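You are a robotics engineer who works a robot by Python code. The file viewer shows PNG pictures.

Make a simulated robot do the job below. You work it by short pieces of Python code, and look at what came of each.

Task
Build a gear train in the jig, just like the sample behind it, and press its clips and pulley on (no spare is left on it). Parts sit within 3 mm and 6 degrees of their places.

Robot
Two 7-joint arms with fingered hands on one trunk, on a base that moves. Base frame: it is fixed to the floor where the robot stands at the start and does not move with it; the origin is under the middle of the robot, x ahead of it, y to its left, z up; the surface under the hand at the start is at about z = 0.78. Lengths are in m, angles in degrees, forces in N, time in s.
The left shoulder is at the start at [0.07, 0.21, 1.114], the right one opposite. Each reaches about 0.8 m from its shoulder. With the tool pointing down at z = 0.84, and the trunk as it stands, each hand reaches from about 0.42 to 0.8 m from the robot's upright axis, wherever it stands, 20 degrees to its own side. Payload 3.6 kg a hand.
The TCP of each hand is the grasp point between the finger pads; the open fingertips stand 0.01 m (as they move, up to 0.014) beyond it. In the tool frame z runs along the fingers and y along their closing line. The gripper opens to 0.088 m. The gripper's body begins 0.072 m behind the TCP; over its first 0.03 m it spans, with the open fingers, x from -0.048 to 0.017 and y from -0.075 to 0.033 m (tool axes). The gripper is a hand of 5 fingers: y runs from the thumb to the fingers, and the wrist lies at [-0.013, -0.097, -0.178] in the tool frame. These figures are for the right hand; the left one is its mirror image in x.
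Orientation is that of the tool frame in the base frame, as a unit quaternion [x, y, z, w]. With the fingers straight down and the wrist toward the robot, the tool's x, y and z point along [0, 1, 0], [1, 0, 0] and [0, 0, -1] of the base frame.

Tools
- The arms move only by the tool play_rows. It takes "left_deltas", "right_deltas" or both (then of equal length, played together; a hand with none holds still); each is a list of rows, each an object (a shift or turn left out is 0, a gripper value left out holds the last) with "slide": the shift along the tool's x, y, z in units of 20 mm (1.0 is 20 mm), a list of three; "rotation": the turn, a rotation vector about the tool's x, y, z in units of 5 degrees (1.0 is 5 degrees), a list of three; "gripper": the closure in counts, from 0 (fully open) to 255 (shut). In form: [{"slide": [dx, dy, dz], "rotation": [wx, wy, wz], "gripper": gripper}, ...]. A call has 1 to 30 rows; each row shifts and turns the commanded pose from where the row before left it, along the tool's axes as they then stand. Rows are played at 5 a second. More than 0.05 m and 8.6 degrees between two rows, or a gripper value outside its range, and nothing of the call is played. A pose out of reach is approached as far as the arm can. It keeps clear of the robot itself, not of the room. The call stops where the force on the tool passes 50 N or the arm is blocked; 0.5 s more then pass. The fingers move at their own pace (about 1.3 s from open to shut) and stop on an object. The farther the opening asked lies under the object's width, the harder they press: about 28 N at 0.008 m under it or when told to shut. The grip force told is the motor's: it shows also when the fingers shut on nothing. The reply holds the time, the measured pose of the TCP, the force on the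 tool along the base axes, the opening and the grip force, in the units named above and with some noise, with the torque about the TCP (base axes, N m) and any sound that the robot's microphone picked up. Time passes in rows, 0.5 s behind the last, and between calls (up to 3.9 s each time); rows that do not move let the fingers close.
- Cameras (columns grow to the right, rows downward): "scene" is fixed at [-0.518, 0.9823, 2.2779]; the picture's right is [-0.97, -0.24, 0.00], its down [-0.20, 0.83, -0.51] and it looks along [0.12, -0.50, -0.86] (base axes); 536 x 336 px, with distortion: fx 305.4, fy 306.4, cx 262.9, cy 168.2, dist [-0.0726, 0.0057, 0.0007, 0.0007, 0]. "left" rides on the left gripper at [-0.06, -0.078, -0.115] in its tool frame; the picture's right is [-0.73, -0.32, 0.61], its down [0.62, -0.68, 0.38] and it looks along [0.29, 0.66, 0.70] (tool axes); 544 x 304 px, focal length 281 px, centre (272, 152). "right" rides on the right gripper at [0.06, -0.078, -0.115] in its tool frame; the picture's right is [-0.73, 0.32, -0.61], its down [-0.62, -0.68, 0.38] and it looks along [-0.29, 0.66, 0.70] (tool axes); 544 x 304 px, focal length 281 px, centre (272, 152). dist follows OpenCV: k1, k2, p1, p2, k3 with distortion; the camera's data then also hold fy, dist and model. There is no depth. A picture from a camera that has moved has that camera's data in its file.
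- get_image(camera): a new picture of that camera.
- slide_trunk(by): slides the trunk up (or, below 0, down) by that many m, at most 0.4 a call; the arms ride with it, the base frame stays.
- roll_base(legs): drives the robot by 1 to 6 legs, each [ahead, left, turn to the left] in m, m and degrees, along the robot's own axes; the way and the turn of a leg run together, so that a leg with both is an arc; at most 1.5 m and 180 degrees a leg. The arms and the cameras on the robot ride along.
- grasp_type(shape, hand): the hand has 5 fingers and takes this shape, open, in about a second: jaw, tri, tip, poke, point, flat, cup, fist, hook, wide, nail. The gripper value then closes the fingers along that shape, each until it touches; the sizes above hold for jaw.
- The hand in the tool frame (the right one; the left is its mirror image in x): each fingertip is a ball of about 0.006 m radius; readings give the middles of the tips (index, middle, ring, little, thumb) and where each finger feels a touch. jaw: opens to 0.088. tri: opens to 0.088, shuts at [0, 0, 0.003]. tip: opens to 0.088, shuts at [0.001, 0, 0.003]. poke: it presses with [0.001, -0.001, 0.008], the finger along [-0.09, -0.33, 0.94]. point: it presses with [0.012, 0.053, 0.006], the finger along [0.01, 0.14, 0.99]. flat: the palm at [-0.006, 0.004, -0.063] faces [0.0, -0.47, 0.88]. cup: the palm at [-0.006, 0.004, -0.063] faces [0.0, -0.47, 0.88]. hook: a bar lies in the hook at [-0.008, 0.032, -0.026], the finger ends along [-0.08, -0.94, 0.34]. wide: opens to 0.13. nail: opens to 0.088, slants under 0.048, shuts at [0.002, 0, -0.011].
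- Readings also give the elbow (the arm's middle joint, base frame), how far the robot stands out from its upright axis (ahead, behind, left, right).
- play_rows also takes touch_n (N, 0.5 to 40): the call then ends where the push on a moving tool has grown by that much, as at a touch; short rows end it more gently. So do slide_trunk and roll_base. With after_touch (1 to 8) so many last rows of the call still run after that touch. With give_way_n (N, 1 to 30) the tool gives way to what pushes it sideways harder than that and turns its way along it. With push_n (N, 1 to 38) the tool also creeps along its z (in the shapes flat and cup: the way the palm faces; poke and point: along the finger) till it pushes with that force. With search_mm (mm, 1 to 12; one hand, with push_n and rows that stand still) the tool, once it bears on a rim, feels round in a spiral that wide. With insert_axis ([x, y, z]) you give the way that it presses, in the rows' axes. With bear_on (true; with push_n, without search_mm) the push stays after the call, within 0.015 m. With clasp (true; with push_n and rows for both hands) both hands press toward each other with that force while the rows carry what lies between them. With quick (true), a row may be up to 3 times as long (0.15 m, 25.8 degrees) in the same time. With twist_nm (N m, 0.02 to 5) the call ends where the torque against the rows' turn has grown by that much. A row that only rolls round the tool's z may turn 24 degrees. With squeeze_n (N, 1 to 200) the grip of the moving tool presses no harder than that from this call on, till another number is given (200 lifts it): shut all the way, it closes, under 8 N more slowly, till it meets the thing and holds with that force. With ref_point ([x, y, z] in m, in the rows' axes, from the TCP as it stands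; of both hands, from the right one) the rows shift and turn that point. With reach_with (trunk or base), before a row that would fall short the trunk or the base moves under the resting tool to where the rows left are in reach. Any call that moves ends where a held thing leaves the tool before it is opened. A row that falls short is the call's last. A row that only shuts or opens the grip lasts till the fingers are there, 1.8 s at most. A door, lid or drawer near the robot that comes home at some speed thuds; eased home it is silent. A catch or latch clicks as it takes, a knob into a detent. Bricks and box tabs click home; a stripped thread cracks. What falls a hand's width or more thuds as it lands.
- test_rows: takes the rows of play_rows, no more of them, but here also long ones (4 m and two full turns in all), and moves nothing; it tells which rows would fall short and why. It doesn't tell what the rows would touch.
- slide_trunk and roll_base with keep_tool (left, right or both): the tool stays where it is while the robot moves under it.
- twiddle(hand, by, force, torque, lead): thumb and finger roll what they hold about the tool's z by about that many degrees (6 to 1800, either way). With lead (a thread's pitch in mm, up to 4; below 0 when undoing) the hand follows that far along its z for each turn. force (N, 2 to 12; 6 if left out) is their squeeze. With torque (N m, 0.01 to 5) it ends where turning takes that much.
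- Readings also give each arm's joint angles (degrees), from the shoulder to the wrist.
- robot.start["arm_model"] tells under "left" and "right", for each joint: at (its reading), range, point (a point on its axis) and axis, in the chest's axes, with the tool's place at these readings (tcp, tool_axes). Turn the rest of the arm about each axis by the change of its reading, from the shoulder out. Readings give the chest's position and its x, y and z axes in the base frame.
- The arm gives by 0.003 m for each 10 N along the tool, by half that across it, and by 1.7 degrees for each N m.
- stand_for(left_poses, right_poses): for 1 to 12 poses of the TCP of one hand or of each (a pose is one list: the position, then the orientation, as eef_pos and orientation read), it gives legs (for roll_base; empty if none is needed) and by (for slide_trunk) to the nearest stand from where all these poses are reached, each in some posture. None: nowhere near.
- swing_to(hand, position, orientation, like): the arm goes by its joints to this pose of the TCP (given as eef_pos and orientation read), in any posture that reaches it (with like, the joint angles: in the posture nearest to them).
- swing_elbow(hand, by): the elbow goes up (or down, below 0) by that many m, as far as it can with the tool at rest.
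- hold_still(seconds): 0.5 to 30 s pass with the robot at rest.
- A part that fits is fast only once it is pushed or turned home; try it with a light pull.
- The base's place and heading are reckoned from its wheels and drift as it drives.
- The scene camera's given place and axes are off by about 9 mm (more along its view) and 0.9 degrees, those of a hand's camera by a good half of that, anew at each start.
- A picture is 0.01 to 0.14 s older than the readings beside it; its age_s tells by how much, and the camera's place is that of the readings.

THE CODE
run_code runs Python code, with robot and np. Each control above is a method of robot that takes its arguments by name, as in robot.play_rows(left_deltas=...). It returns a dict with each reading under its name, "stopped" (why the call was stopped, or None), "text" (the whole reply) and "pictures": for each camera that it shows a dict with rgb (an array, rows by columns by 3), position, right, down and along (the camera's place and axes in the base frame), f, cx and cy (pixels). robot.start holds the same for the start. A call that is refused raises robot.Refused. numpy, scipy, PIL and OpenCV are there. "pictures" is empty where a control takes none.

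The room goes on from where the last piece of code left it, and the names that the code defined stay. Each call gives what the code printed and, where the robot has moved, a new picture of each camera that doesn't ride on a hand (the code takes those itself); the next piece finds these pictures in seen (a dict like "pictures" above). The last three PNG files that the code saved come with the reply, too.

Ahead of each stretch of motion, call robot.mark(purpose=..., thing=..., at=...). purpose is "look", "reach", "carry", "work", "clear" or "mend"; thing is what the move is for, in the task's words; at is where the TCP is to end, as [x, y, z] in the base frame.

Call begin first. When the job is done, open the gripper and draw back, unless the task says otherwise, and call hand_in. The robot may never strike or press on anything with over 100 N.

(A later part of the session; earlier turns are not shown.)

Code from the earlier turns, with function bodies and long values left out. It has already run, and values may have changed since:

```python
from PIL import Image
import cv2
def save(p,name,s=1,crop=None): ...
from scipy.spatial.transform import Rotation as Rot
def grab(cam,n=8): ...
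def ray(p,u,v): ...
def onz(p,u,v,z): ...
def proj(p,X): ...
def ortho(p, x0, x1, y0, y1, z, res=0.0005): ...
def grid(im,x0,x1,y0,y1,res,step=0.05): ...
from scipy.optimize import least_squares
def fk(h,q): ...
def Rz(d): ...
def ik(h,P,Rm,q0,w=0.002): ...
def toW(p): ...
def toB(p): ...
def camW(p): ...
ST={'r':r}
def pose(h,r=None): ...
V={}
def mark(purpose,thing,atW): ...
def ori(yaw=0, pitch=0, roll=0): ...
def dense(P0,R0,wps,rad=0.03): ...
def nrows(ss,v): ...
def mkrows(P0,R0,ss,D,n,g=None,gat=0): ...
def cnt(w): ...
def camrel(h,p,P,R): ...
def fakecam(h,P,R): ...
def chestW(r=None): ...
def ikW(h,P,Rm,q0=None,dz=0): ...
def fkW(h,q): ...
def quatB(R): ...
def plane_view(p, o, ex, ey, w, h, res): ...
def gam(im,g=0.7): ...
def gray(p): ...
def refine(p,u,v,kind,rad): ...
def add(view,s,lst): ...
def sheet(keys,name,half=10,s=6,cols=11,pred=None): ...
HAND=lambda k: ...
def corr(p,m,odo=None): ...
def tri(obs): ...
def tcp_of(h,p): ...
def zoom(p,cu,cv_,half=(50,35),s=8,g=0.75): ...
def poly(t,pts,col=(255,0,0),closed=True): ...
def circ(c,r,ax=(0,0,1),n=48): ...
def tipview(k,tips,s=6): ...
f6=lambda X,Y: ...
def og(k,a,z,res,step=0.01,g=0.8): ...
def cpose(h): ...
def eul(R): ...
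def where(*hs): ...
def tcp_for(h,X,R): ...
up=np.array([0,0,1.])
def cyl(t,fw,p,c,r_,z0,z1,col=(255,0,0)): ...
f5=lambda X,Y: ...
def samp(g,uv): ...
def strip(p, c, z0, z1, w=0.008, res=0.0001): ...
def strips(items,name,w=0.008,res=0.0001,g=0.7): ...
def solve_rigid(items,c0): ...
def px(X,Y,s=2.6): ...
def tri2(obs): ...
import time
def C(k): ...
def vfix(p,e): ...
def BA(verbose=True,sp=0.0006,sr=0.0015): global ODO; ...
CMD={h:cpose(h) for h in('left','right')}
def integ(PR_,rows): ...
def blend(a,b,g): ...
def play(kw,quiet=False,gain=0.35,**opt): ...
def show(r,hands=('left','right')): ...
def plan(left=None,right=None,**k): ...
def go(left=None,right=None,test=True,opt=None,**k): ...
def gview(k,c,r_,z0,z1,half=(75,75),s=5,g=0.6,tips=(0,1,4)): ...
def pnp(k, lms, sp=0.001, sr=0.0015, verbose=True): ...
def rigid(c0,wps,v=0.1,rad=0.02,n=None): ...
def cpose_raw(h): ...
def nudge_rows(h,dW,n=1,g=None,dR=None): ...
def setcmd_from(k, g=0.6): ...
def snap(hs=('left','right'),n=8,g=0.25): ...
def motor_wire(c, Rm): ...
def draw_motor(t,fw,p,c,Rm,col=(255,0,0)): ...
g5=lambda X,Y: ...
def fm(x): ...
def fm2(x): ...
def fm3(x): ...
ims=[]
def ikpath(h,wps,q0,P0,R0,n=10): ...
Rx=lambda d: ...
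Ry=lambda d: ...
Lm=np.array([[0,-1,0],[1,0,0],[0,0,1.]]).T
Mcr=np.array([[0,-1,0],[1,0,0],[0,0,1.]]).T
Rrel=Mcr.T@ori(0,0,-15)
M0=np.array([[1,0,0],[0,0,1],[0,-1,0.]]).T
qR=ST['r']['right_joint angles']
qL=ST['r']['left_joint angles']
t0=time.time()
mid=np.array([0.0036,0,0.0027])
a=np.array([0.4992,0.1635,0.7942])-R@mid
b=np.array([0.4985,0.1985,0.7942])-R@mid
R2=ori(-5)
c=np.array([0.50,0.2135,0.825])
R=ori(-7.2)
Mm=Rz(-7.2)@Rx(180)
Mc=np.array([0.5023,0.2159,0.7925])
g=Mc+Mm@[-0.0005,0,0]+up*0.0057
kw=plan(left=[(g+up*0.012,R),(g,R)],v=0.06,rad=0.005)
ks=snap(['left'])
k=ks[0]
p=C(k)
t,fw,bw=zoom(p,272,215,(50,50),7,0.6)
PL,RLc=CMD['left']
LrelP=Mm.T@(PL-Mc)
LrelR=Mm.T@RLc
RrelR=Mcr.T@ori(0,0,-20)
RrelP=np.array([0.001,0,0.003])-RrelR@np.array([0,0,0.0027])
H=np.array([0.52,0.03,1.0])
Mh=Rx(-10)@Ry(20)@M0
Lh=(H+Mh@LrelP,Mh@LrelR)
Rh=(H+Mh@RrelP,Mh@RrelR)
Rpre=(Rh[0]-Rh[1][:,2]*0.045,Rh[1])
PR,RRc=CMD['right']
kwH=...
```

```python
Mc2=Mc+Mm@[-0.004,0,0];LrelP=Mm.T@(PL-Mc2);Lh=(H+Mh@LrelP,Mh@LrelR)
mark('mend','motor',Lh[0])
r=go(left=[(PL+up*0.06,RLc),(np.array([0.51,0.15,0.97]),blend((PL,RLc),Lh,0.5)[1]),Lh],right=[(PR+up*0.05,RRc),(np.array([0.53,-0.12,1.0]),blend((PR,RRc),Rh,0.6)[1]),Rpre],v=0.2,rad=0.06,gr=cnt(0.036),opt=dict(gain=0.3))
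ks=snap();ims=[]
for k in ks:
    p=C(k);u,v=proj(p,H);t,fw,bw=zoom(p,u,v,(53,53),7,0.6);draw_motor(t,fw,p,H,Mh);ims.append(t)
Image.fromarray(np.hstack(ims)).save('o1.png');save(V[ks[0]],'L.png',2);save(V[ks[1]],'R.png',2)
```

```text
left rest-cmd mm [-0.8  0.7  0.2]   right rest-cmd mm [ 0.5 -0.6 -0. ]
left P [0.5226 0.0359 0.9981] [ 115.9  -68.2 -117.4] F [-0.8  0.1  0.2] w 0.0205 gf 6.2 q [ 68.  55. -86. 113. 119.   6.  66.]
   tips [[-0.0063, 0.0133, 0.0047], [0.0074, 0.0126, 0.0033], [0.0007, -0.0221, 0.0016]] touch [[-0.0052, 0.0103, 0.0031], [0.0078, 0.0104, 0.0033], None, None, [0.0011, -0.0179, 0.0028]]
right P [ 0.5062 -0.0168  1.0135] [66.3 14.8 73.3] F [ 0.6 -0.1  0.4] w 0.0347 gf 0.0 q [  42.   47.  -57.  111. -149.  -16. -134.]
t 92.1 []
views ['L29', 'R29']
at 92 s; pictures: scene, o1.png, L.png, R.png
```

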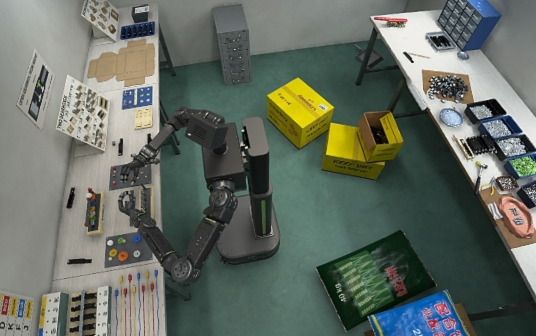

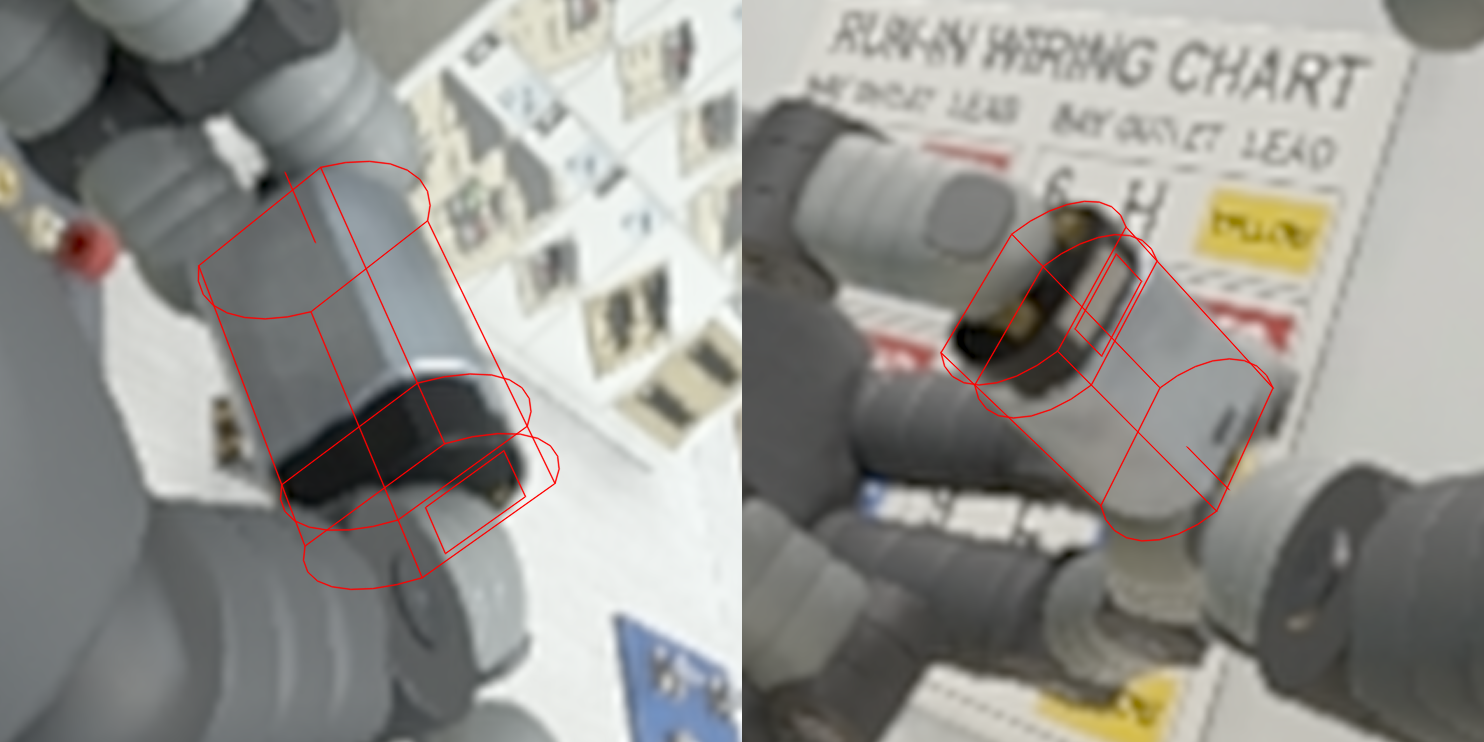

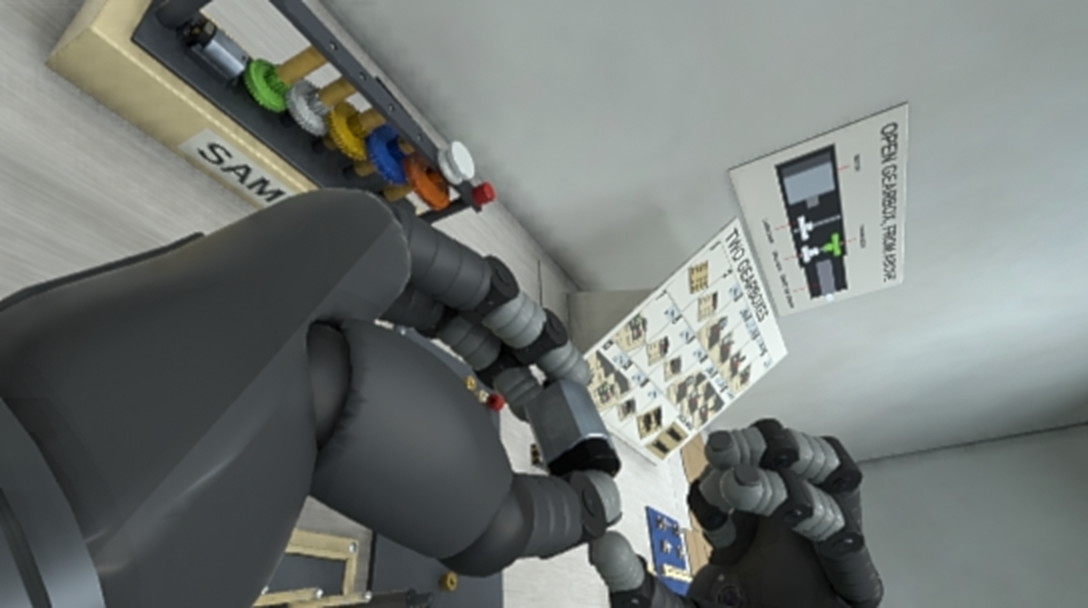

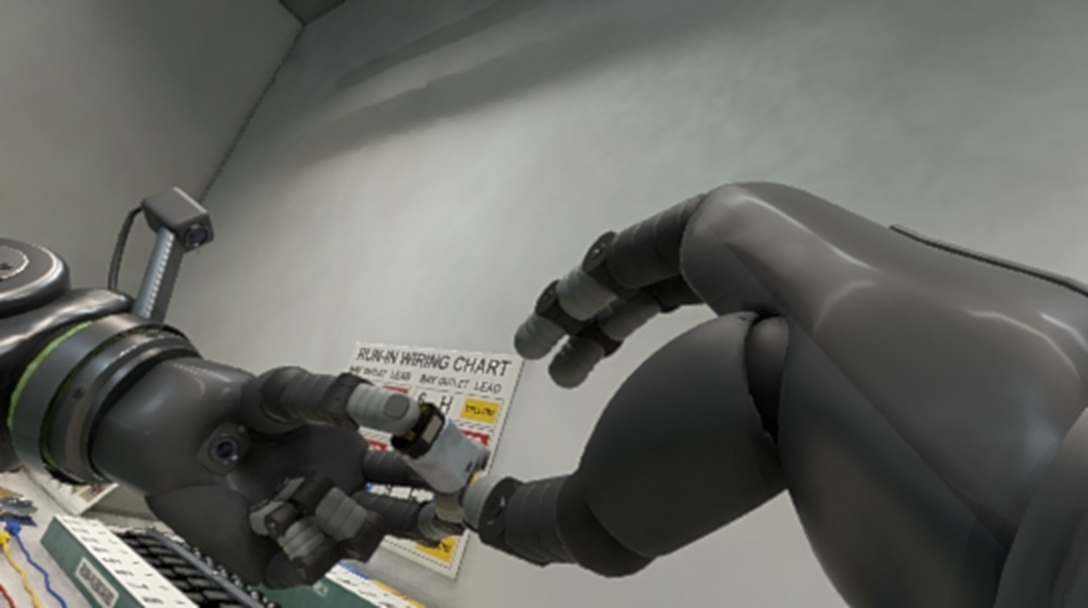

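```python
Rg=(Rh[0]+Mh@np.array([0,0.0012,0]),Rh[1])
mark('mend','motor',Rg[0])
r=go(right=[Rg],v=0.05,opt=dict(gain=0.2,touch_n=4))
ks=snap();ims=[]
for k in ks:
    p=C(k);u,v=proj(p,H);t,fw,bw=zoom(p,u,v,(53,53),7,0.6);draw_motor(t,fw,p,H,Mh);ims.append(t)
Image.fromarray(np.hstack(ims)).save('o1.png')
```

```text
right rest-cmd mm [-0.2  0.5 -0.6]
right P [0.5203 0.0252 1.0015] [66.3 14.8 73.2] F [-0.8  0.2 -0.4] w 0.0347 gf 0.1 q [  44.   39.  -59.  106. -148.  -14. -139.]
t 94.7 []
views ['L30', 'R30']
at 95 s; pictures: scene, o1.png
```

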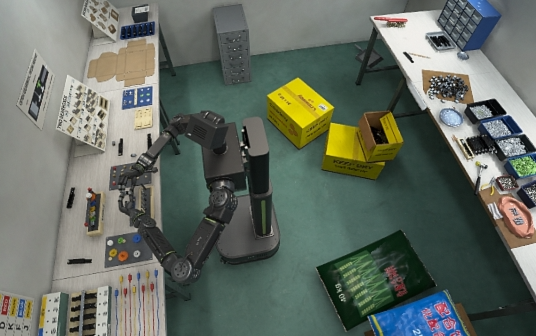

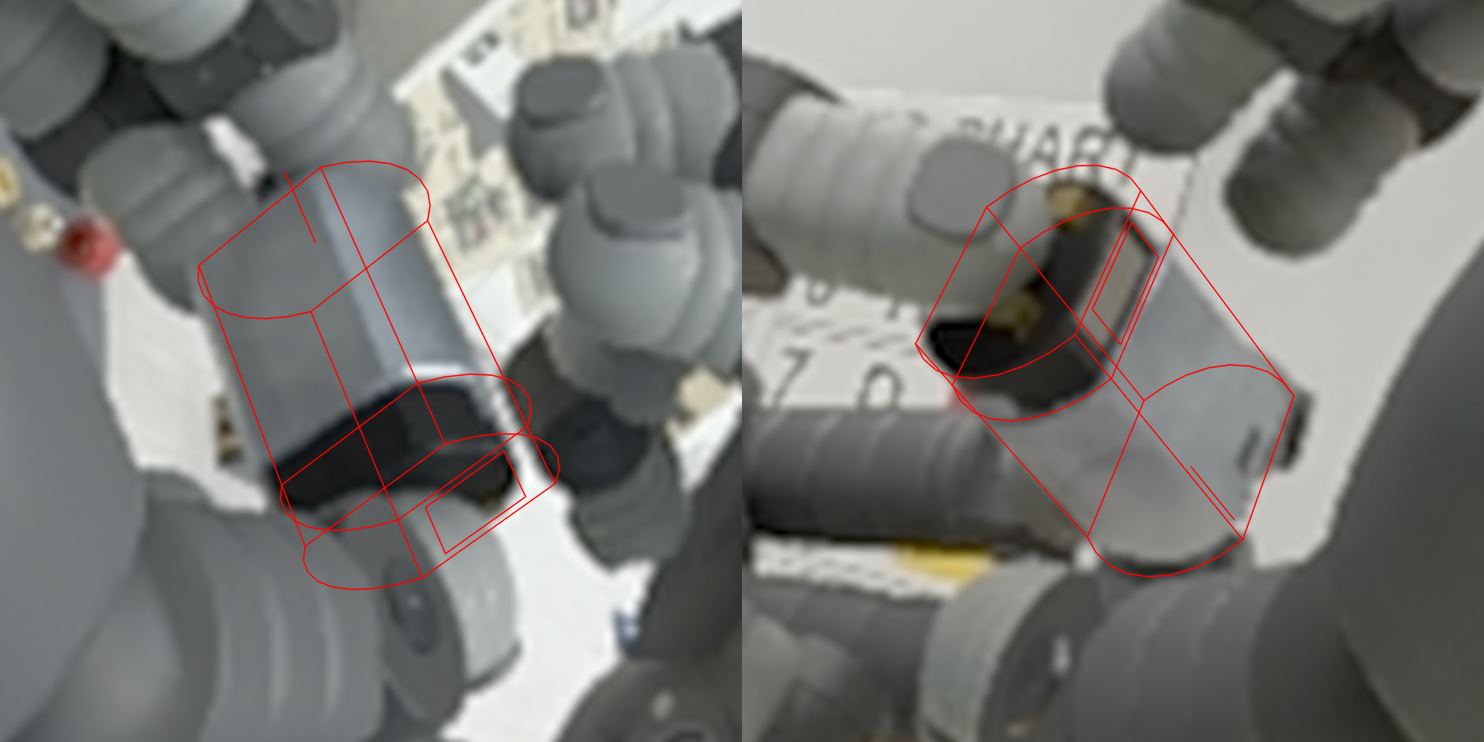

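```python
r=play({'right_deltas':[{'gripper':255}]},squeeze_n=6,gain=0.15);show(r,['left'])
ks=snap();ims=[]
for k in ks:
    p=C(k);u,v=proj(p,H);t,fw,bw=zoom(p,u,v,(53,53),7,0.6);draw_motor(t,fw,p,H,Mh);ims.append(t)
Image.fromarray(np.hstack(ims)).save('o1.png')
```

```text
right rest-cmd mm [0.1 0.7 0.1]
right P [0.5205 0.0255 1.002 ] [66.3 14.8 73.2] F [ 0.3 -0.3  1.3] w 0.0137 gf 6.0 q [  44.   39.  -59.  106. -148.  -14. -139.]
   tips [[0.0081, 0.012, 0.0044], [-0.0074, 0.0112, 0.0032], [0.0003, -0.0147, 0.0019]] touch [[0.0075, 0.0075, 0.0039], [-0.0082, 0.0096, 0.0067], None, None, [0.0006, -0.0104, 0.0035]]
t 96.2 []
left P [0.5226 0.034  0.9983] [ 115.8  -68.  -117.2] F [-0.2  0.6 -1.9] w 0.0198 gf 6.3 q [ 68.  55. -86. 113. 118.   6.  66.]
   tips [[-0.0069, 0.0126, 0.0034], [0.0068, 0.0126, 0.0039], [0.0023, -0.0217, 0.0012]] touch [[-0.0067, 0.0098, 0.0033], [0.0076, 0.01, 0.0034], None, None, [0.0011, -0.0185, 0.0024]]
t 96.2 []
views ['L31', 'R31']
at 96 s; pictures: scene, o1.png
```

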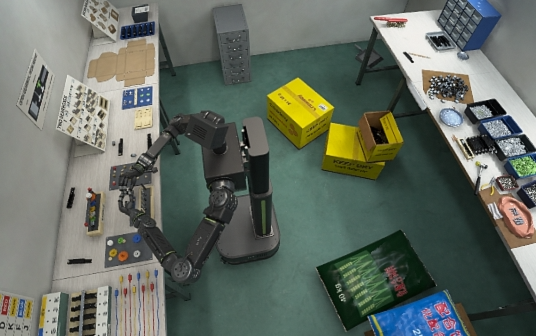

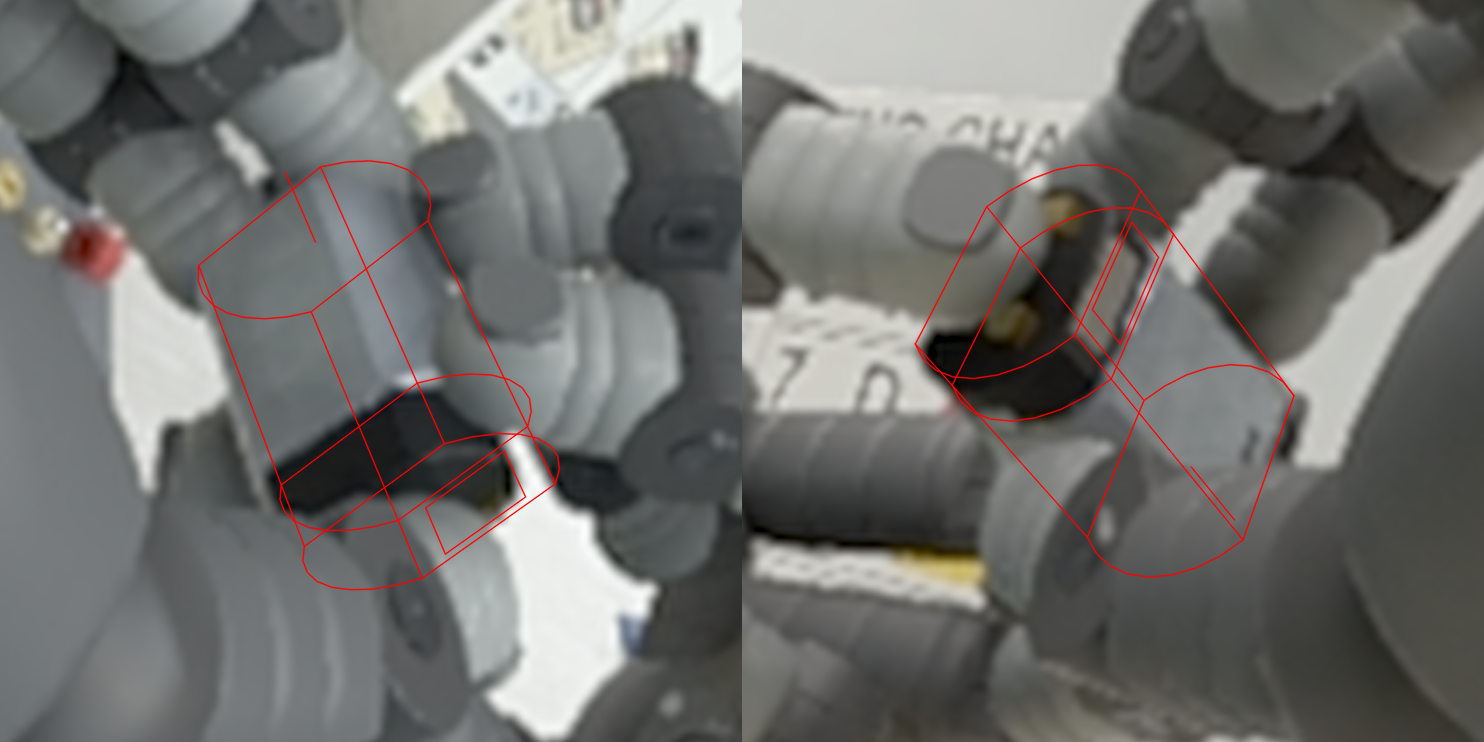

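```python
pl_,pr_=C('L31'),C('R31');uL=proj(pl_,H);uR=proj(pr_,H)
bL=zoom(pl_,*uL,(53,53),7)[2];bR=zoom(pr_,*uR,(53,53),7)[2]
# back flat: front corners, can-end corners (left view); label and slot centres, contacts (right view)
oL=np.array([bL(q) for q in[(197,270),(312,178),(272,472),(405,385)]]);mL=np.array([[0.0122,-0.0061,-0.0074],[0.0122,0.0061,-0.0074],[-0.007,-0.0061,-0.0074],[-0.007,0.0061,-0.0074]])
oR=np.array([bR((X-742,Y)) for X,Y in[(1120,285),(1251,447),(1060,213),(1010,323)]]);mR=np.array([[-0.0095,0,0.0074],[0.0101,0,0.0074],[-0.0135,0.0047,0.004],[-0.0135,-0.0047,0.004]])
def ff(x):
    Rm=Mh@Rot.from_rotvec(x[3:]).as_matrix();c=H+Mh@x[:3]
    return np.r_[(proj(pl_,mL@Rm.T+c)-oL).ravel(),(proj(pr_,mR@Rm.T+c)-oR).ravel()]
s=least_squares(ff,np.zeros(6),x_scale=[.001]*3+[.02]*3);print(np.round(s.x[:3]*1000,1),np.degrees(s.x[3:]),np.round(s.fun,1))
Mh2=Mh@Rot.from_rotvec(s.x[3:]).as_matrix();H2=H+Mh@s.x[:3]
for h in('right','left'):
    P,R=tcp_of(h,V[h[0].upper()+'31'])
    for i in(0,1,4):print(h,i,np.round(1000*Mh2.T@(P+R@np.array(ST['r'][h+'_fingertips'][i])-H2),1),np.round(1000*Mh2.T@(P+R@np.array(ST['r'][h+'_touch'][i])-H2),1))
```

```text
[-0.3 -0.7 -0.4] [ 0.9751 -3.0247  0.8615] [ 0.7 -0.5  0.6  0.1 -0.3  0.5 -1.1 -0.  -1.6  1.  -0.4  0.3  1.  -0.3  1.1 -1.2]
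right 0 [-5.6 13.9 -1.3] [-5.2  9.5 -0.6]
right 1 [ 8.9 13.1  4.3] [10.6 11.4  1.3]
right 4 [  0.8 -12.8   3.8] [ 1.  -8.5  2.1]
left 0 [16.1  7.5 -2.6] [13.3  7.3 -2.6]
left 1 [16.  -6.2 -1.9] [13.3 -7.  -2.2]
left 4 [-18.4  -1.3  -2.8] [-15.1  -0.2  -1.8]
at 96 s; pictures: none, as the robot has not moved
```

```python
P,R=CMD['left'];mark('clear','motor',P-R[:,2]*0.04)
kw=plan(left=[(P-R[:,2]*0.04,R)],v=0.08);kw['left_deltas']=[{'gripper':cnt(0.046)}]+kw['left_deltas']
r=play(kw,gain=0.2);show(r,['right'])
ks=snap();ims=[]
for k in ks:
    p=C(k);u,v=proj(p,H);t,fw,bw=zoom(p,u,v,(53,53),7,0.6);ims.append(t)
Image.fromarray(np.hstack(ims)).save('o1.png')
```

```text
left rest-cmd mm [ 2.  -0.5  0.3]
left P [0.5252 0.0744 0.9913] [ 115.8  -68.2 -117.3] F [-0.4 -0.4  0.7] w 0.0467 gf 0.1 q [ 45.  56. -58. 112. 115.  -9.  62.]
t 98.8 []
right P [0.5211 0.0259 1.0018] [66.3 14.9 73.3] F [-0.4  0.1  0.2] w 0.0129 gf 4.4 q [  44.   39.  -59.  106. -148.  -14. -139.]
   tips [[0.0081, 0.0112, 0.0037], [-0.0068, 0.0104, 0.0028], [0.0003, -0.0147, 0.0019]] touch [[0.0078, 0.0069, 0.0042], [-0.0062, 0.0071, 0.0065], None, None, [0.0014, -0.0113, 0.0035]]
t 98.8 []
views ['L32', 'R32']
at 99 s; pictures: scene, o1.png
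```

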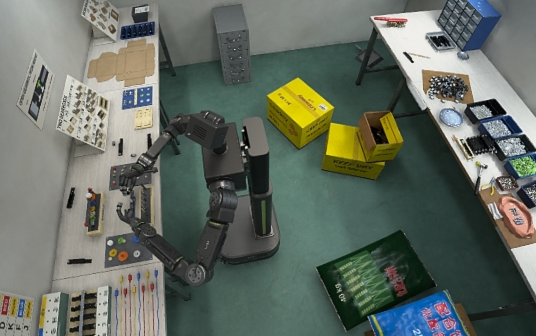

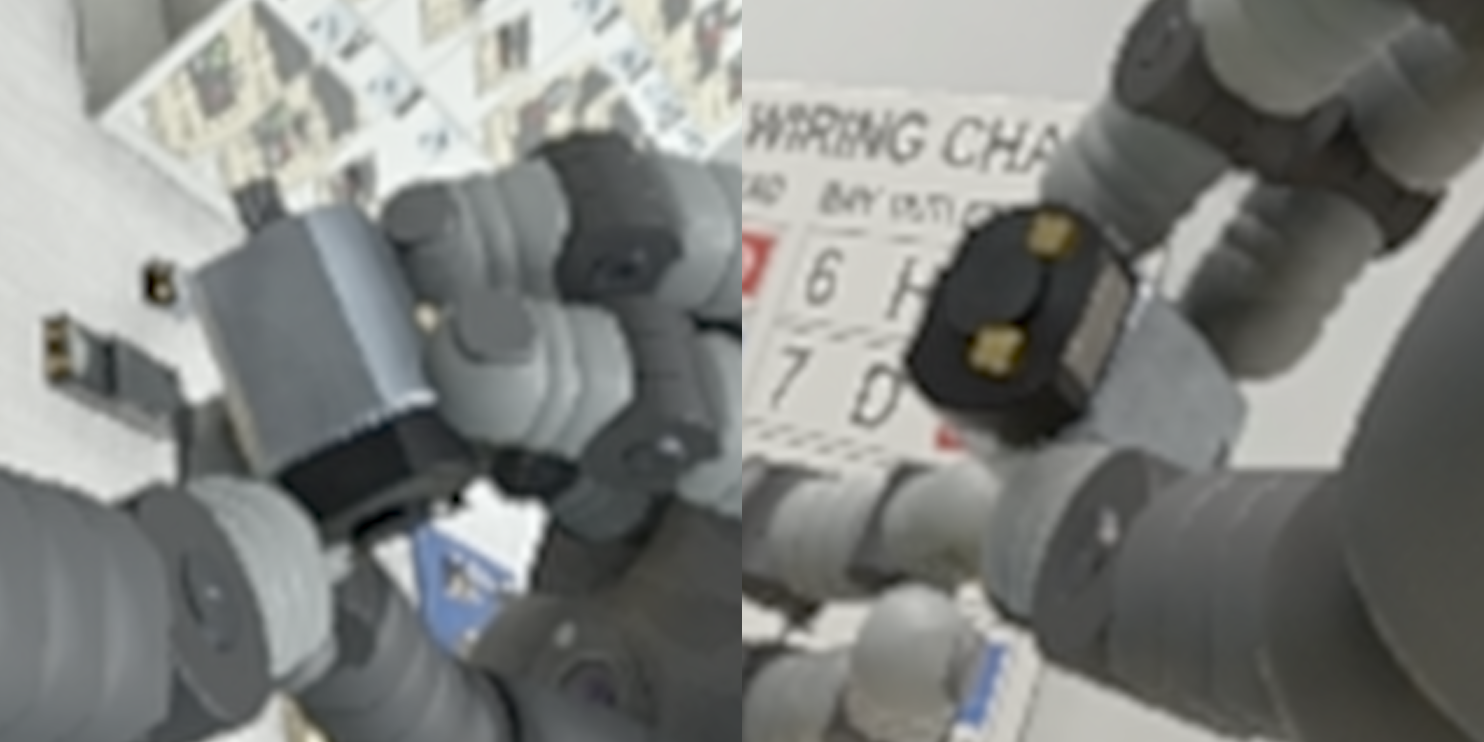

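```python
pl_,pr_=C('L32'),C('R32');uL=proj(pl_,H);uR=proj(pr_,H)
bL=zoom(pl_,*uL,(53,53),7)[2];bR=zoom(pr_,*uR,(53,53),7)[2]
oL=np.array([bL(q) for q in[(190,280),(303,214),(270,474),(392,410)]])
oR=np.array([bR((X-742,Y)) for X,Y in[(1094,325),(1051,234),(997,350),(985,284)]]);mR=np.array([[-0.0095,0,0.0074],[-0.0135,0.0047,0.004],[-0.0135,-0.0047,0.004],[-0.0142,0,0]])
s=least_squares(ff,np.zeros(6),x_scale=[.001]*3+[.02]*3);print(np.round(s.x[:3]*1000,1),np.degrees(s.x[3:]),np.round(s.fun,1))
Mh2=Mh@Rot.from_rotvec(s.x[3:]).as_matrix();H2=H+Mh@s.x[:3]
P,R=tcp_of('right',V['R32'])
for i in(0,1,4):print(i,np.round(1000*Mh2.T@(P+R@np.array(ST['r']['right_fingertips'][i])-H2),1),np.round(1000*Mh2.T@(P+R@np.array(ST['r']['right_touch'][i])-H2),1))
RrelR=Mh2.T@R;RrelP=Mh2.T@(P-H2);print(eul(Mcr@RrelR),RrelP)
ims=[]
for k in('L32','R32'):
    p=C(k);u,v=proj(p,H);t,fw,bw=zoom(p,u,v,(53,53),7,0.6);draw_motor(t,fw,p,H2,Mh2);ims.append(t)
Image.fromarray(np.hstack(ims)).save('o1.png')
print(ikW('right',[0.4985,0.079,0.812],Mcr@RrelR,np.array([100,10,-120,105,-120,60,-80.])))
```

```text
[-0.2 -2.3 -2.5] [2.2682 2.8859 3.3359] [ 0.5  0.  -0.3 -0.2  0.8  0.3  0.  -0.3 -0.3  0.   0.1  0.7  0.6 -0.3 -0.9  0.3]
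0 [-5.1 15.1  0.4] [-4.9 10.8  0.3]
1 [ 8.2 13.8  7.1] [ 8.9 10.3  3.6]
4 [ -0.2 -10.9   6.1] [-0.4 -7.6  4.1]
[ -2.4  -22.8   -2.43] [0.0002 0.0038 0.0074]
(array([ 101.3263,  -18.2536, -129.2494,   75.4379, -102.6343,   75.3245,  -86.35  ]), np.float64(5.0253869584462065e-06), np.float64(0.014122323220035133), np.float64(4.746422687370952))
at 99 s; pictures: o1.png
```

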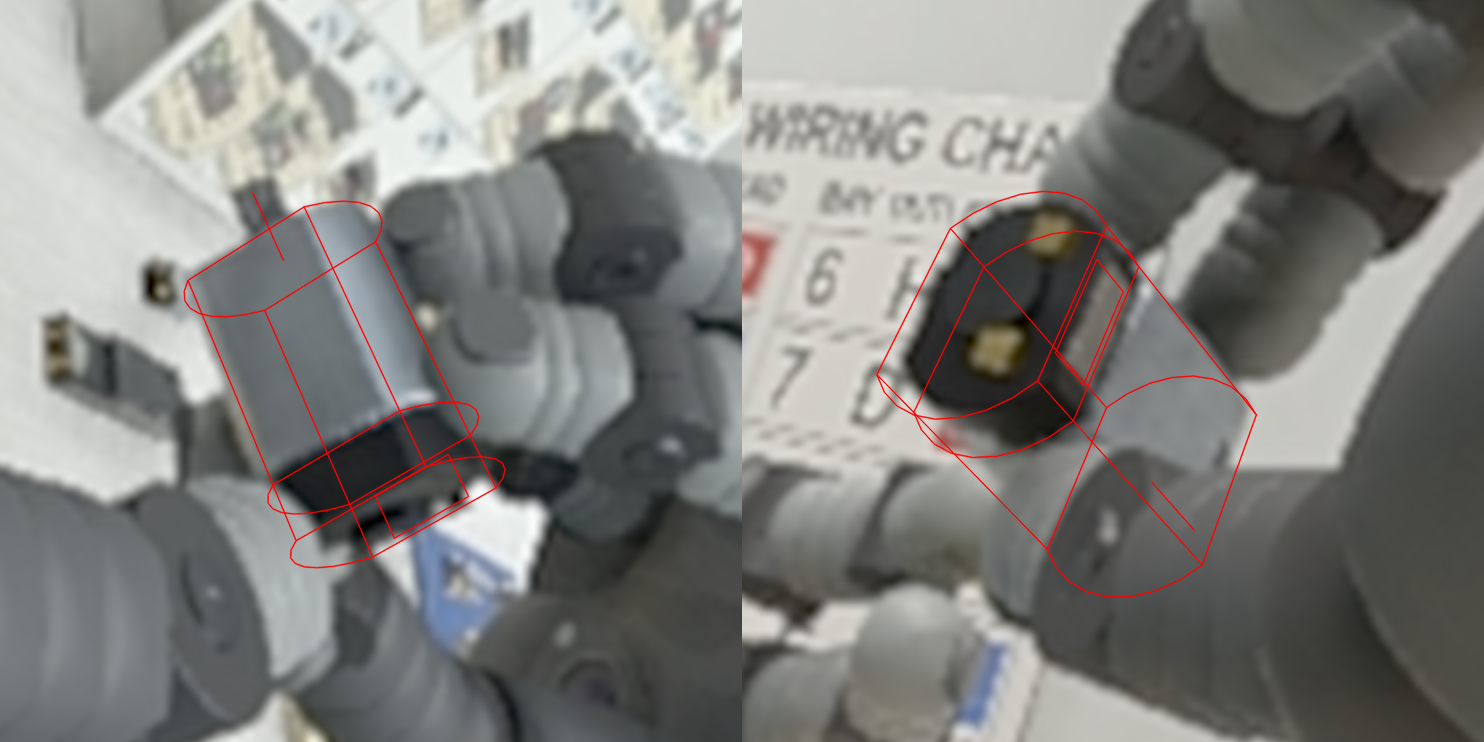

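```python
r=robot.hold_still(seconds=1.0);ST['r']=r;show(r,['right'])
ks=snap(['right'])
a=gray(V['R32']).astype(np.float32)[175:235,240:300];b=gray(V[ks[0]]).astype(np.float32)[175:235,240:300]
u,v=[int(x) for x in np.round(bR((1020-742,300)))]
T=gray(V['R32']).astype(np.float32)[v-10:v+10,u-9:u+9];I=gray(V[ks[0]]).astype(np.float32)[v-20:v+20,u-19:u+19]
w=np.array([[1,0,10],[0,1,10]],np.float32);cc,w=cv2.findTransformECC(T,I,w,cv2.MOTION_TRANSLATION);print(cc,w[:,2]-10)
```

```text
right P [0.5211 0.0259 1.0017] [66.3 14.9 73.3] F [-0.8 -0.2  0.3] w 0.0135 gf 4.7 q [  44.   39.  -59.  106. -148.  -14. -139.]
   tips [[0.0063, 0.0109, 0.0038], [-0.0067, 0.0091, 0.0033], [0.001, -0.015, 0.0021]] touch [[0.0065, 0.0064, 0.004], [-0.0059, 0.0061, 0.0061], None, None, [0.0025, -0.0111, 0.0048]]
t 99.8 []
views ['R33']
0.7913788859345956 [ 0.3069 -1.308 ]
at 100 s; pictures: scene
```

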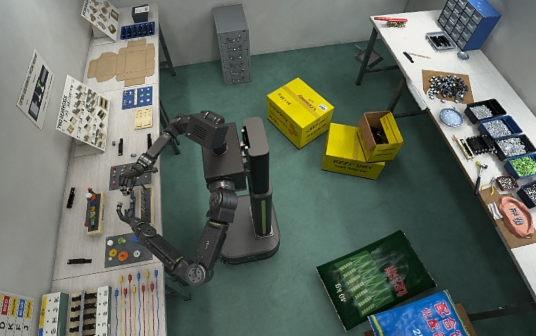

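```python
ks=snap();ims=[]
for k in ks:
    p=C(k);u,v=proj(p,H);t,fw,bw=zoom(p,u,v,(53,53),7,0.6);draw_motor(t,fw,p,H2,Mh2);ims.append(t)
Image.fromarray(np.hstack(ims)).save('o1.png')
```

```text
views ['L34', 'R34']
at 100 s; pictures: o1.png
```

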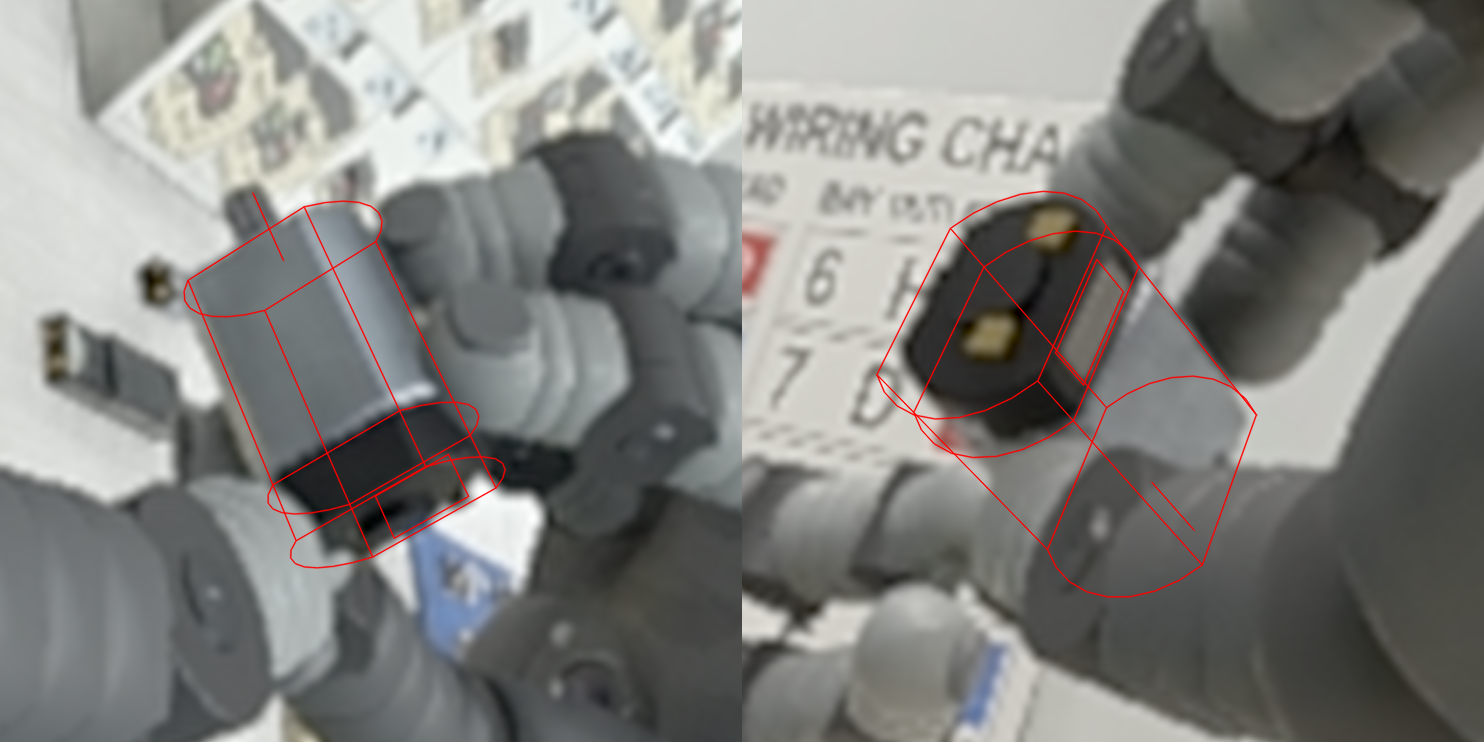

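```python
def fitH(kl,kr,qL,qR):
    global pl_,pr_,oL,oR
    pl_,pr_=C(kl),C(kr);bL=zoom(pl_,*proj(pl_,H),(53,53),7)[2];bR=zoom(pr_,*proj(pr_,H),(53,53),7)[2]
    oL=np.array([bL(q) for q in qL]);oR=np.array([bR((X-742,Y)) for X,Y in qR])
    s=least_squares(ff,np.zeros(6),x_scale=[.001]*3+[.02]*3);print(np.round(s.x[:3]*1000,1),np.degrees(s.x[3:]),np.round(s.fun,1))
    return H+Mh@s.x[:3],Mh@Rot.from_rotvec(s.x[3:]).as_matrix()
H3,Mh3=fitH('L34','R34',[(184,287),(298,214),(273,472),(392,402)],[(1093,318),(1051,229),(992,337),(984,272)])
Rl=Mh3@Lm;Pl=H3+Mh3@np.array([0.0005,0,-0.0052])-Rl@np.array([0,0,0.003])
kw=plan(left=[(Pl-Rl[:,2]*0.015,Rl),(Pl,Rl)],n=4,rad=0.008,gl=cnt(0.036))
kw['left_deltas']+=[{'gripper':255}];kw['right_deltas']=[{} for _ in kw['left_deltas']]
print([np.round(np.linalg.norm(x.get('slide',[0]))*20,1) for x in kw['left_deltas']],[np.round(np.linalg.norm(x.get('rotation',[0]))*5,1) for x in kw['left_deltas']])
mark('mend','motor',Pl)
r=play(kw,squeeze_n=3,gain=0.15)
ks=snap();ims=[]
for k in ks:
    p=C(k);u,v=proj(p,H);t,fw,bw=zoom(p,u,v,(53,53),7,0.6);draw_motor(t,fw,p,H3,Mh3);ims.append(t)
Image.fromarray(np.hstack(ims)).save('o1.png')
```

```text
[-0.2 -2.4 -2.5] [ 3.0398  1.4068 -0.2366] [ 0.8 -0.1 -0.6 -0.2  0.9  0.5  0.1 -0.4 -0.6  0.   0.2  0.5  0.7 -0.3 -0.8  0.7]
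[np.float64(5.9), np.float64(11.8), np.float64(11.7), np.float64(5.9), np.float64(0.0)] [np.float64(1.0), np.float64(1.8), np.float64(0.5), np.float64(0.0), np.float64(0.0)]
   left rest-cmd mm [-1.   1.4  0.7]   right rest-cmd mm [ 0.7  0.6 -0.2]
left P [0.5184 0.0417 0.997 ] [ 108.1  -68.9 -108.8] F [-1.3  0.3 -0.3] w 0.0252 gf 3.5 q [  80.   56. -100.  115.  119.    9.   70.]
   tips [[-0.008, 0.0209, 0.0033], [0.0081, 0.0179, 0.0034], [-0.0004, -0.0156, 0.0029]] touch [[-0.0028, 0.0197, 0.005], [0.0071, 0.0138, 0.004], None, None, [-0.0004, -0.0136, 0.005]]
right P [0.5212 0.0255 1.0018] [66.3 14.9 73.3] F [ 0.1 -0.9 -0.6] w 0.0122 gf 2.8 q [  44.   39.  -59.  106. -148.  -14. -139.]
   tips [[0.0063, 0.0109, 0.0038], [-0.0068, 0.011, 0.0026], [-0.0002, -0.0146, 0.0031]] touch [[0.0063, 0.0073, 0.0051], None, None, None, [0.0009, -0.0104, 0.0041]]
t 102.3 []
views ['L35', 'R35']
at 102 s; pictures: scene, o1.png
```

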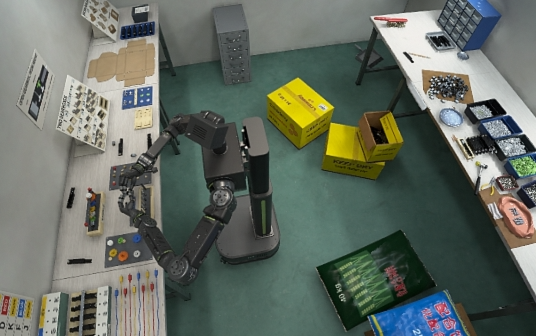

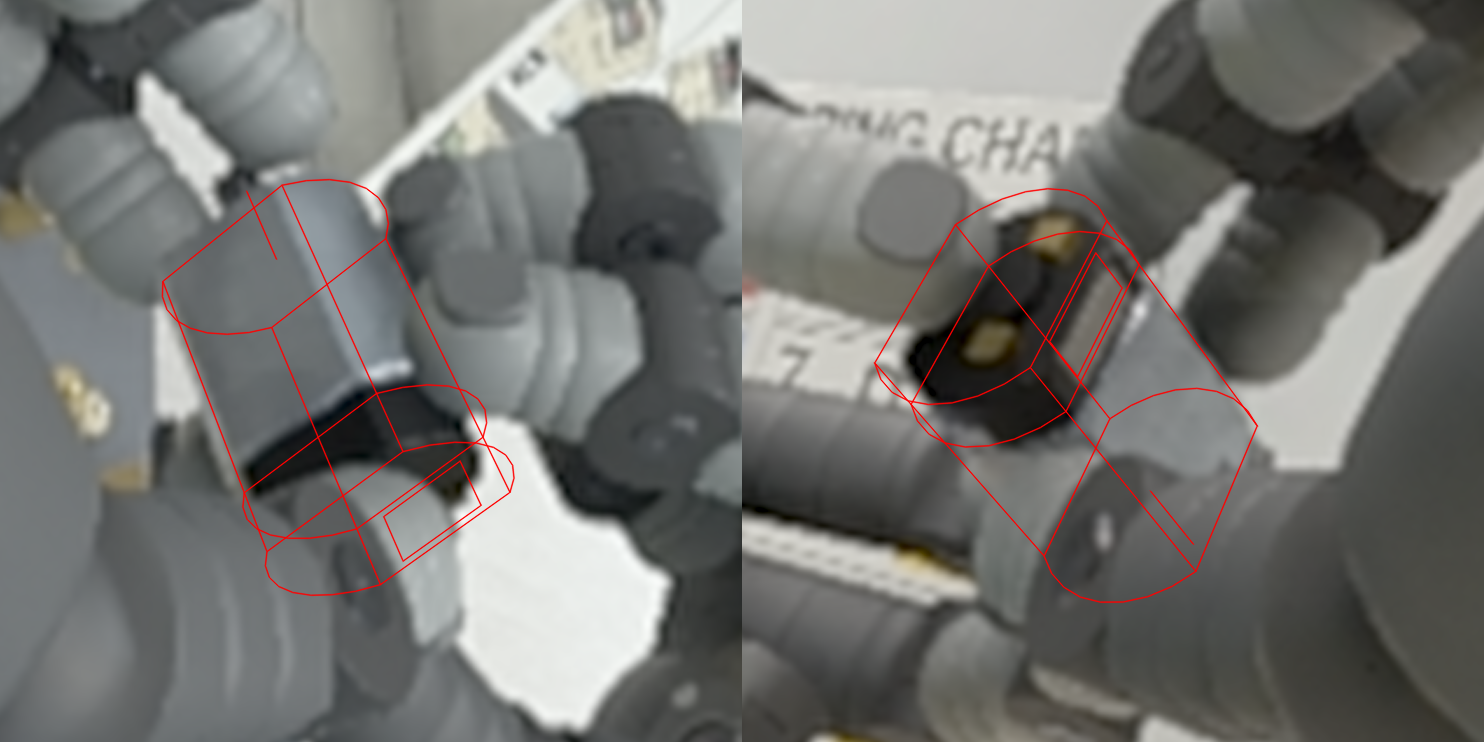

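```python
H4,Mh4=fitH('L35','R35',[(163,281),(272,188),(245,470),(365,378)],[(1091,321),(1053,236),(990,342),(986,276)])
RrelR=Mcr.T@ori(0,0,-15);RrelP=np.array([-0.0005,0.001,0.0005])-RrelR@np.array([0,0,0.003])
Rg=(H4+Mh4@RrelP,Mh4@RrelR);print(Mh4.T@(Rg[0]-CMD['right'][0]))
kw=plan(right=[Rg],n=3);kw['right_deltas']=[{'gripper':cnt(0.025)}]+kw['right_deltas']+[{'gripper':255}]
mark('mend','motor',Rg[0])
r=play(kw,squeeze_n=4,gain=0.15);show(r,['left'])
ks=snap();ims=[]
for k in ks:
    p=C(k);u,v=proj(p,H);t,fw,bw=zoom(p,u,v,(53,53),7,0.6);draw_motor(t,fw,p,H4,Mh4);ims.append(t)
Image.fromarray(np.hstack(ims)).save('o1.png')
```

```text
[ 0.4 -2.7 -2.5] [ 4.9192 -0.5482 -2.8841] [ 0.1 -0.2  0.2  0.  -0.1  0.4  0.1 -0.2 -0.4  0.3  0.4  0.2  0.6 -0.8 -0.7  0.5]
[-0.0009 -0.0035 -0.0039]
   right rest-cmd mm [0.5 0.2 0.4]
right P [0.519 0.029 0.999] [69.1 20.2 78. ] F [-0.2  1.  -0.4] w 0.0157 gf 3.8 q [  41.   36.  -58.  104. -146.  -18. -138.]
   tips [[0.0068, 0.0125, 0.0024], [-0.0072, 0.0141, 0.0037], [0.0005, -0.0141, 0.0027]] touch [[0.0074, 0.0087, 0.0015], [-0.0066, 0.0097, 0.0037], None, None, [-0.0002, -0.0095, 0.0015]]
t 105.9 []
left P [0.5185 0.0414 0.9968] [ 108.1  -68.9 -108.8] F [-0.6 -0.8 -0.3] w 0.0245 gf 3.3 q [  80.   56. -100.  115.  119.    9.   70.]
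   tips [[-0.008, 0.0198, 0.0027], [0.0081, 0.0179, 0.0034], [-0.0005, -0.0173, 0.0028]] touch [None, [0.0062, 0.0152, 0.0041], None, None, [0.0, -0.0125, 0.0027]]
t 105.9 []
views ['L36', 'R36']
at 106 s; pictures: scene, o1.png
```

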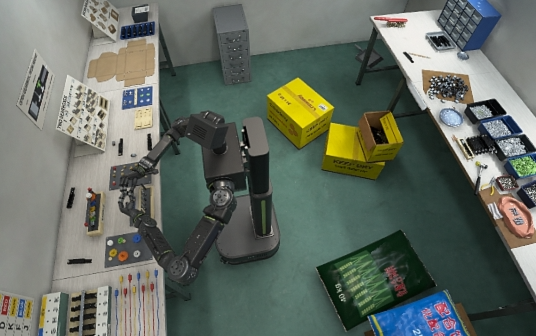

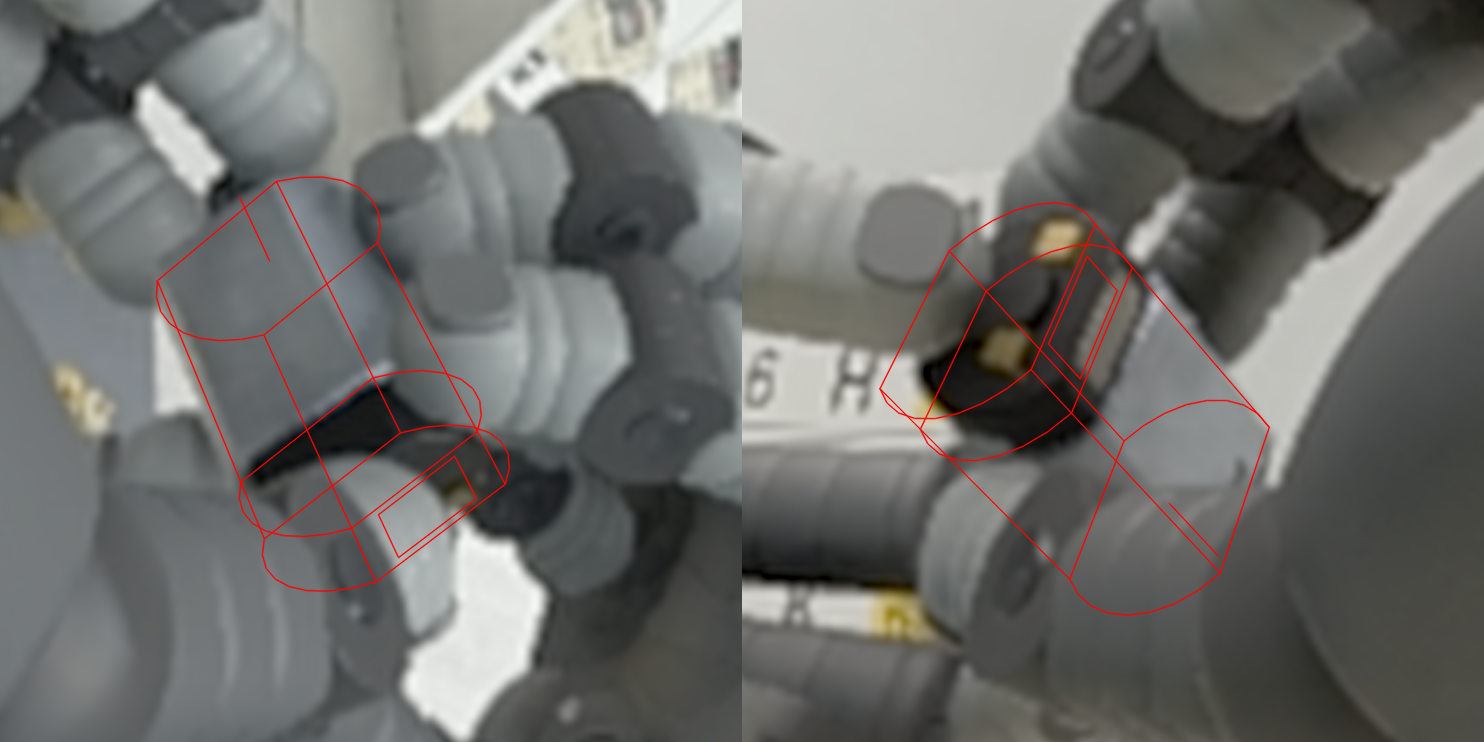

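```python
PL,RLc=CMD['left'];mark('clear','motor',PL-RLc[:,2]*0.045)
kw=plan(left=[(PL-RLc[:,2]*0.045,RLc)],v=0.1);kw['left_deltas']=[{'gripper':cnt(0.046)}]+kw['left_deltas']
r=play(kw,gain=0.2);show(r,['right'])
ks=snap();ims=[]
for k in ks:
    p=C(k);u,v=proj(p,H);t,fw,bw=zoom(p,u,v,(53,53),7,0.6);draw_motor(t,fw,p,H4,Mh4);ims.append(t)
Image.fromarray(np.hstack(ims)).save('o1.png')
```

```text
left rest-cmd mm [0.  0.7 1.1]
left P [0.519  0.0859 0.9923] [ 108.   -68.9 -108.7] F [-0.1  0.2  0.1] w 0.0464 gf 0.0 q [ 49.  60. -62. 114. 111.  -8.  67.]
t 108.6 []
right P [0.5188 0.028  0.9988] [69.1 20.1 78. ] F [ 0.1 -0.5 -0.2] w 0.0158 gf 3.6 q [  41.   37.  -58.  104. -146.  -18. -138.]
   tips [[0.0068, 0.0125, 0.0024], [-0.0072, 0.0141, 0.0037], [0.0006, -0.014, 0.0031]] touch [[0.0055, 0.009, 0.0006], [-0.0067, 0.0088, 0.0036], None, None, [0.0004, -0.0097, 0.002]]
t 108.6 []
views ['L37', 'R37']
at 109 s; pictures: scene, o1.png
```

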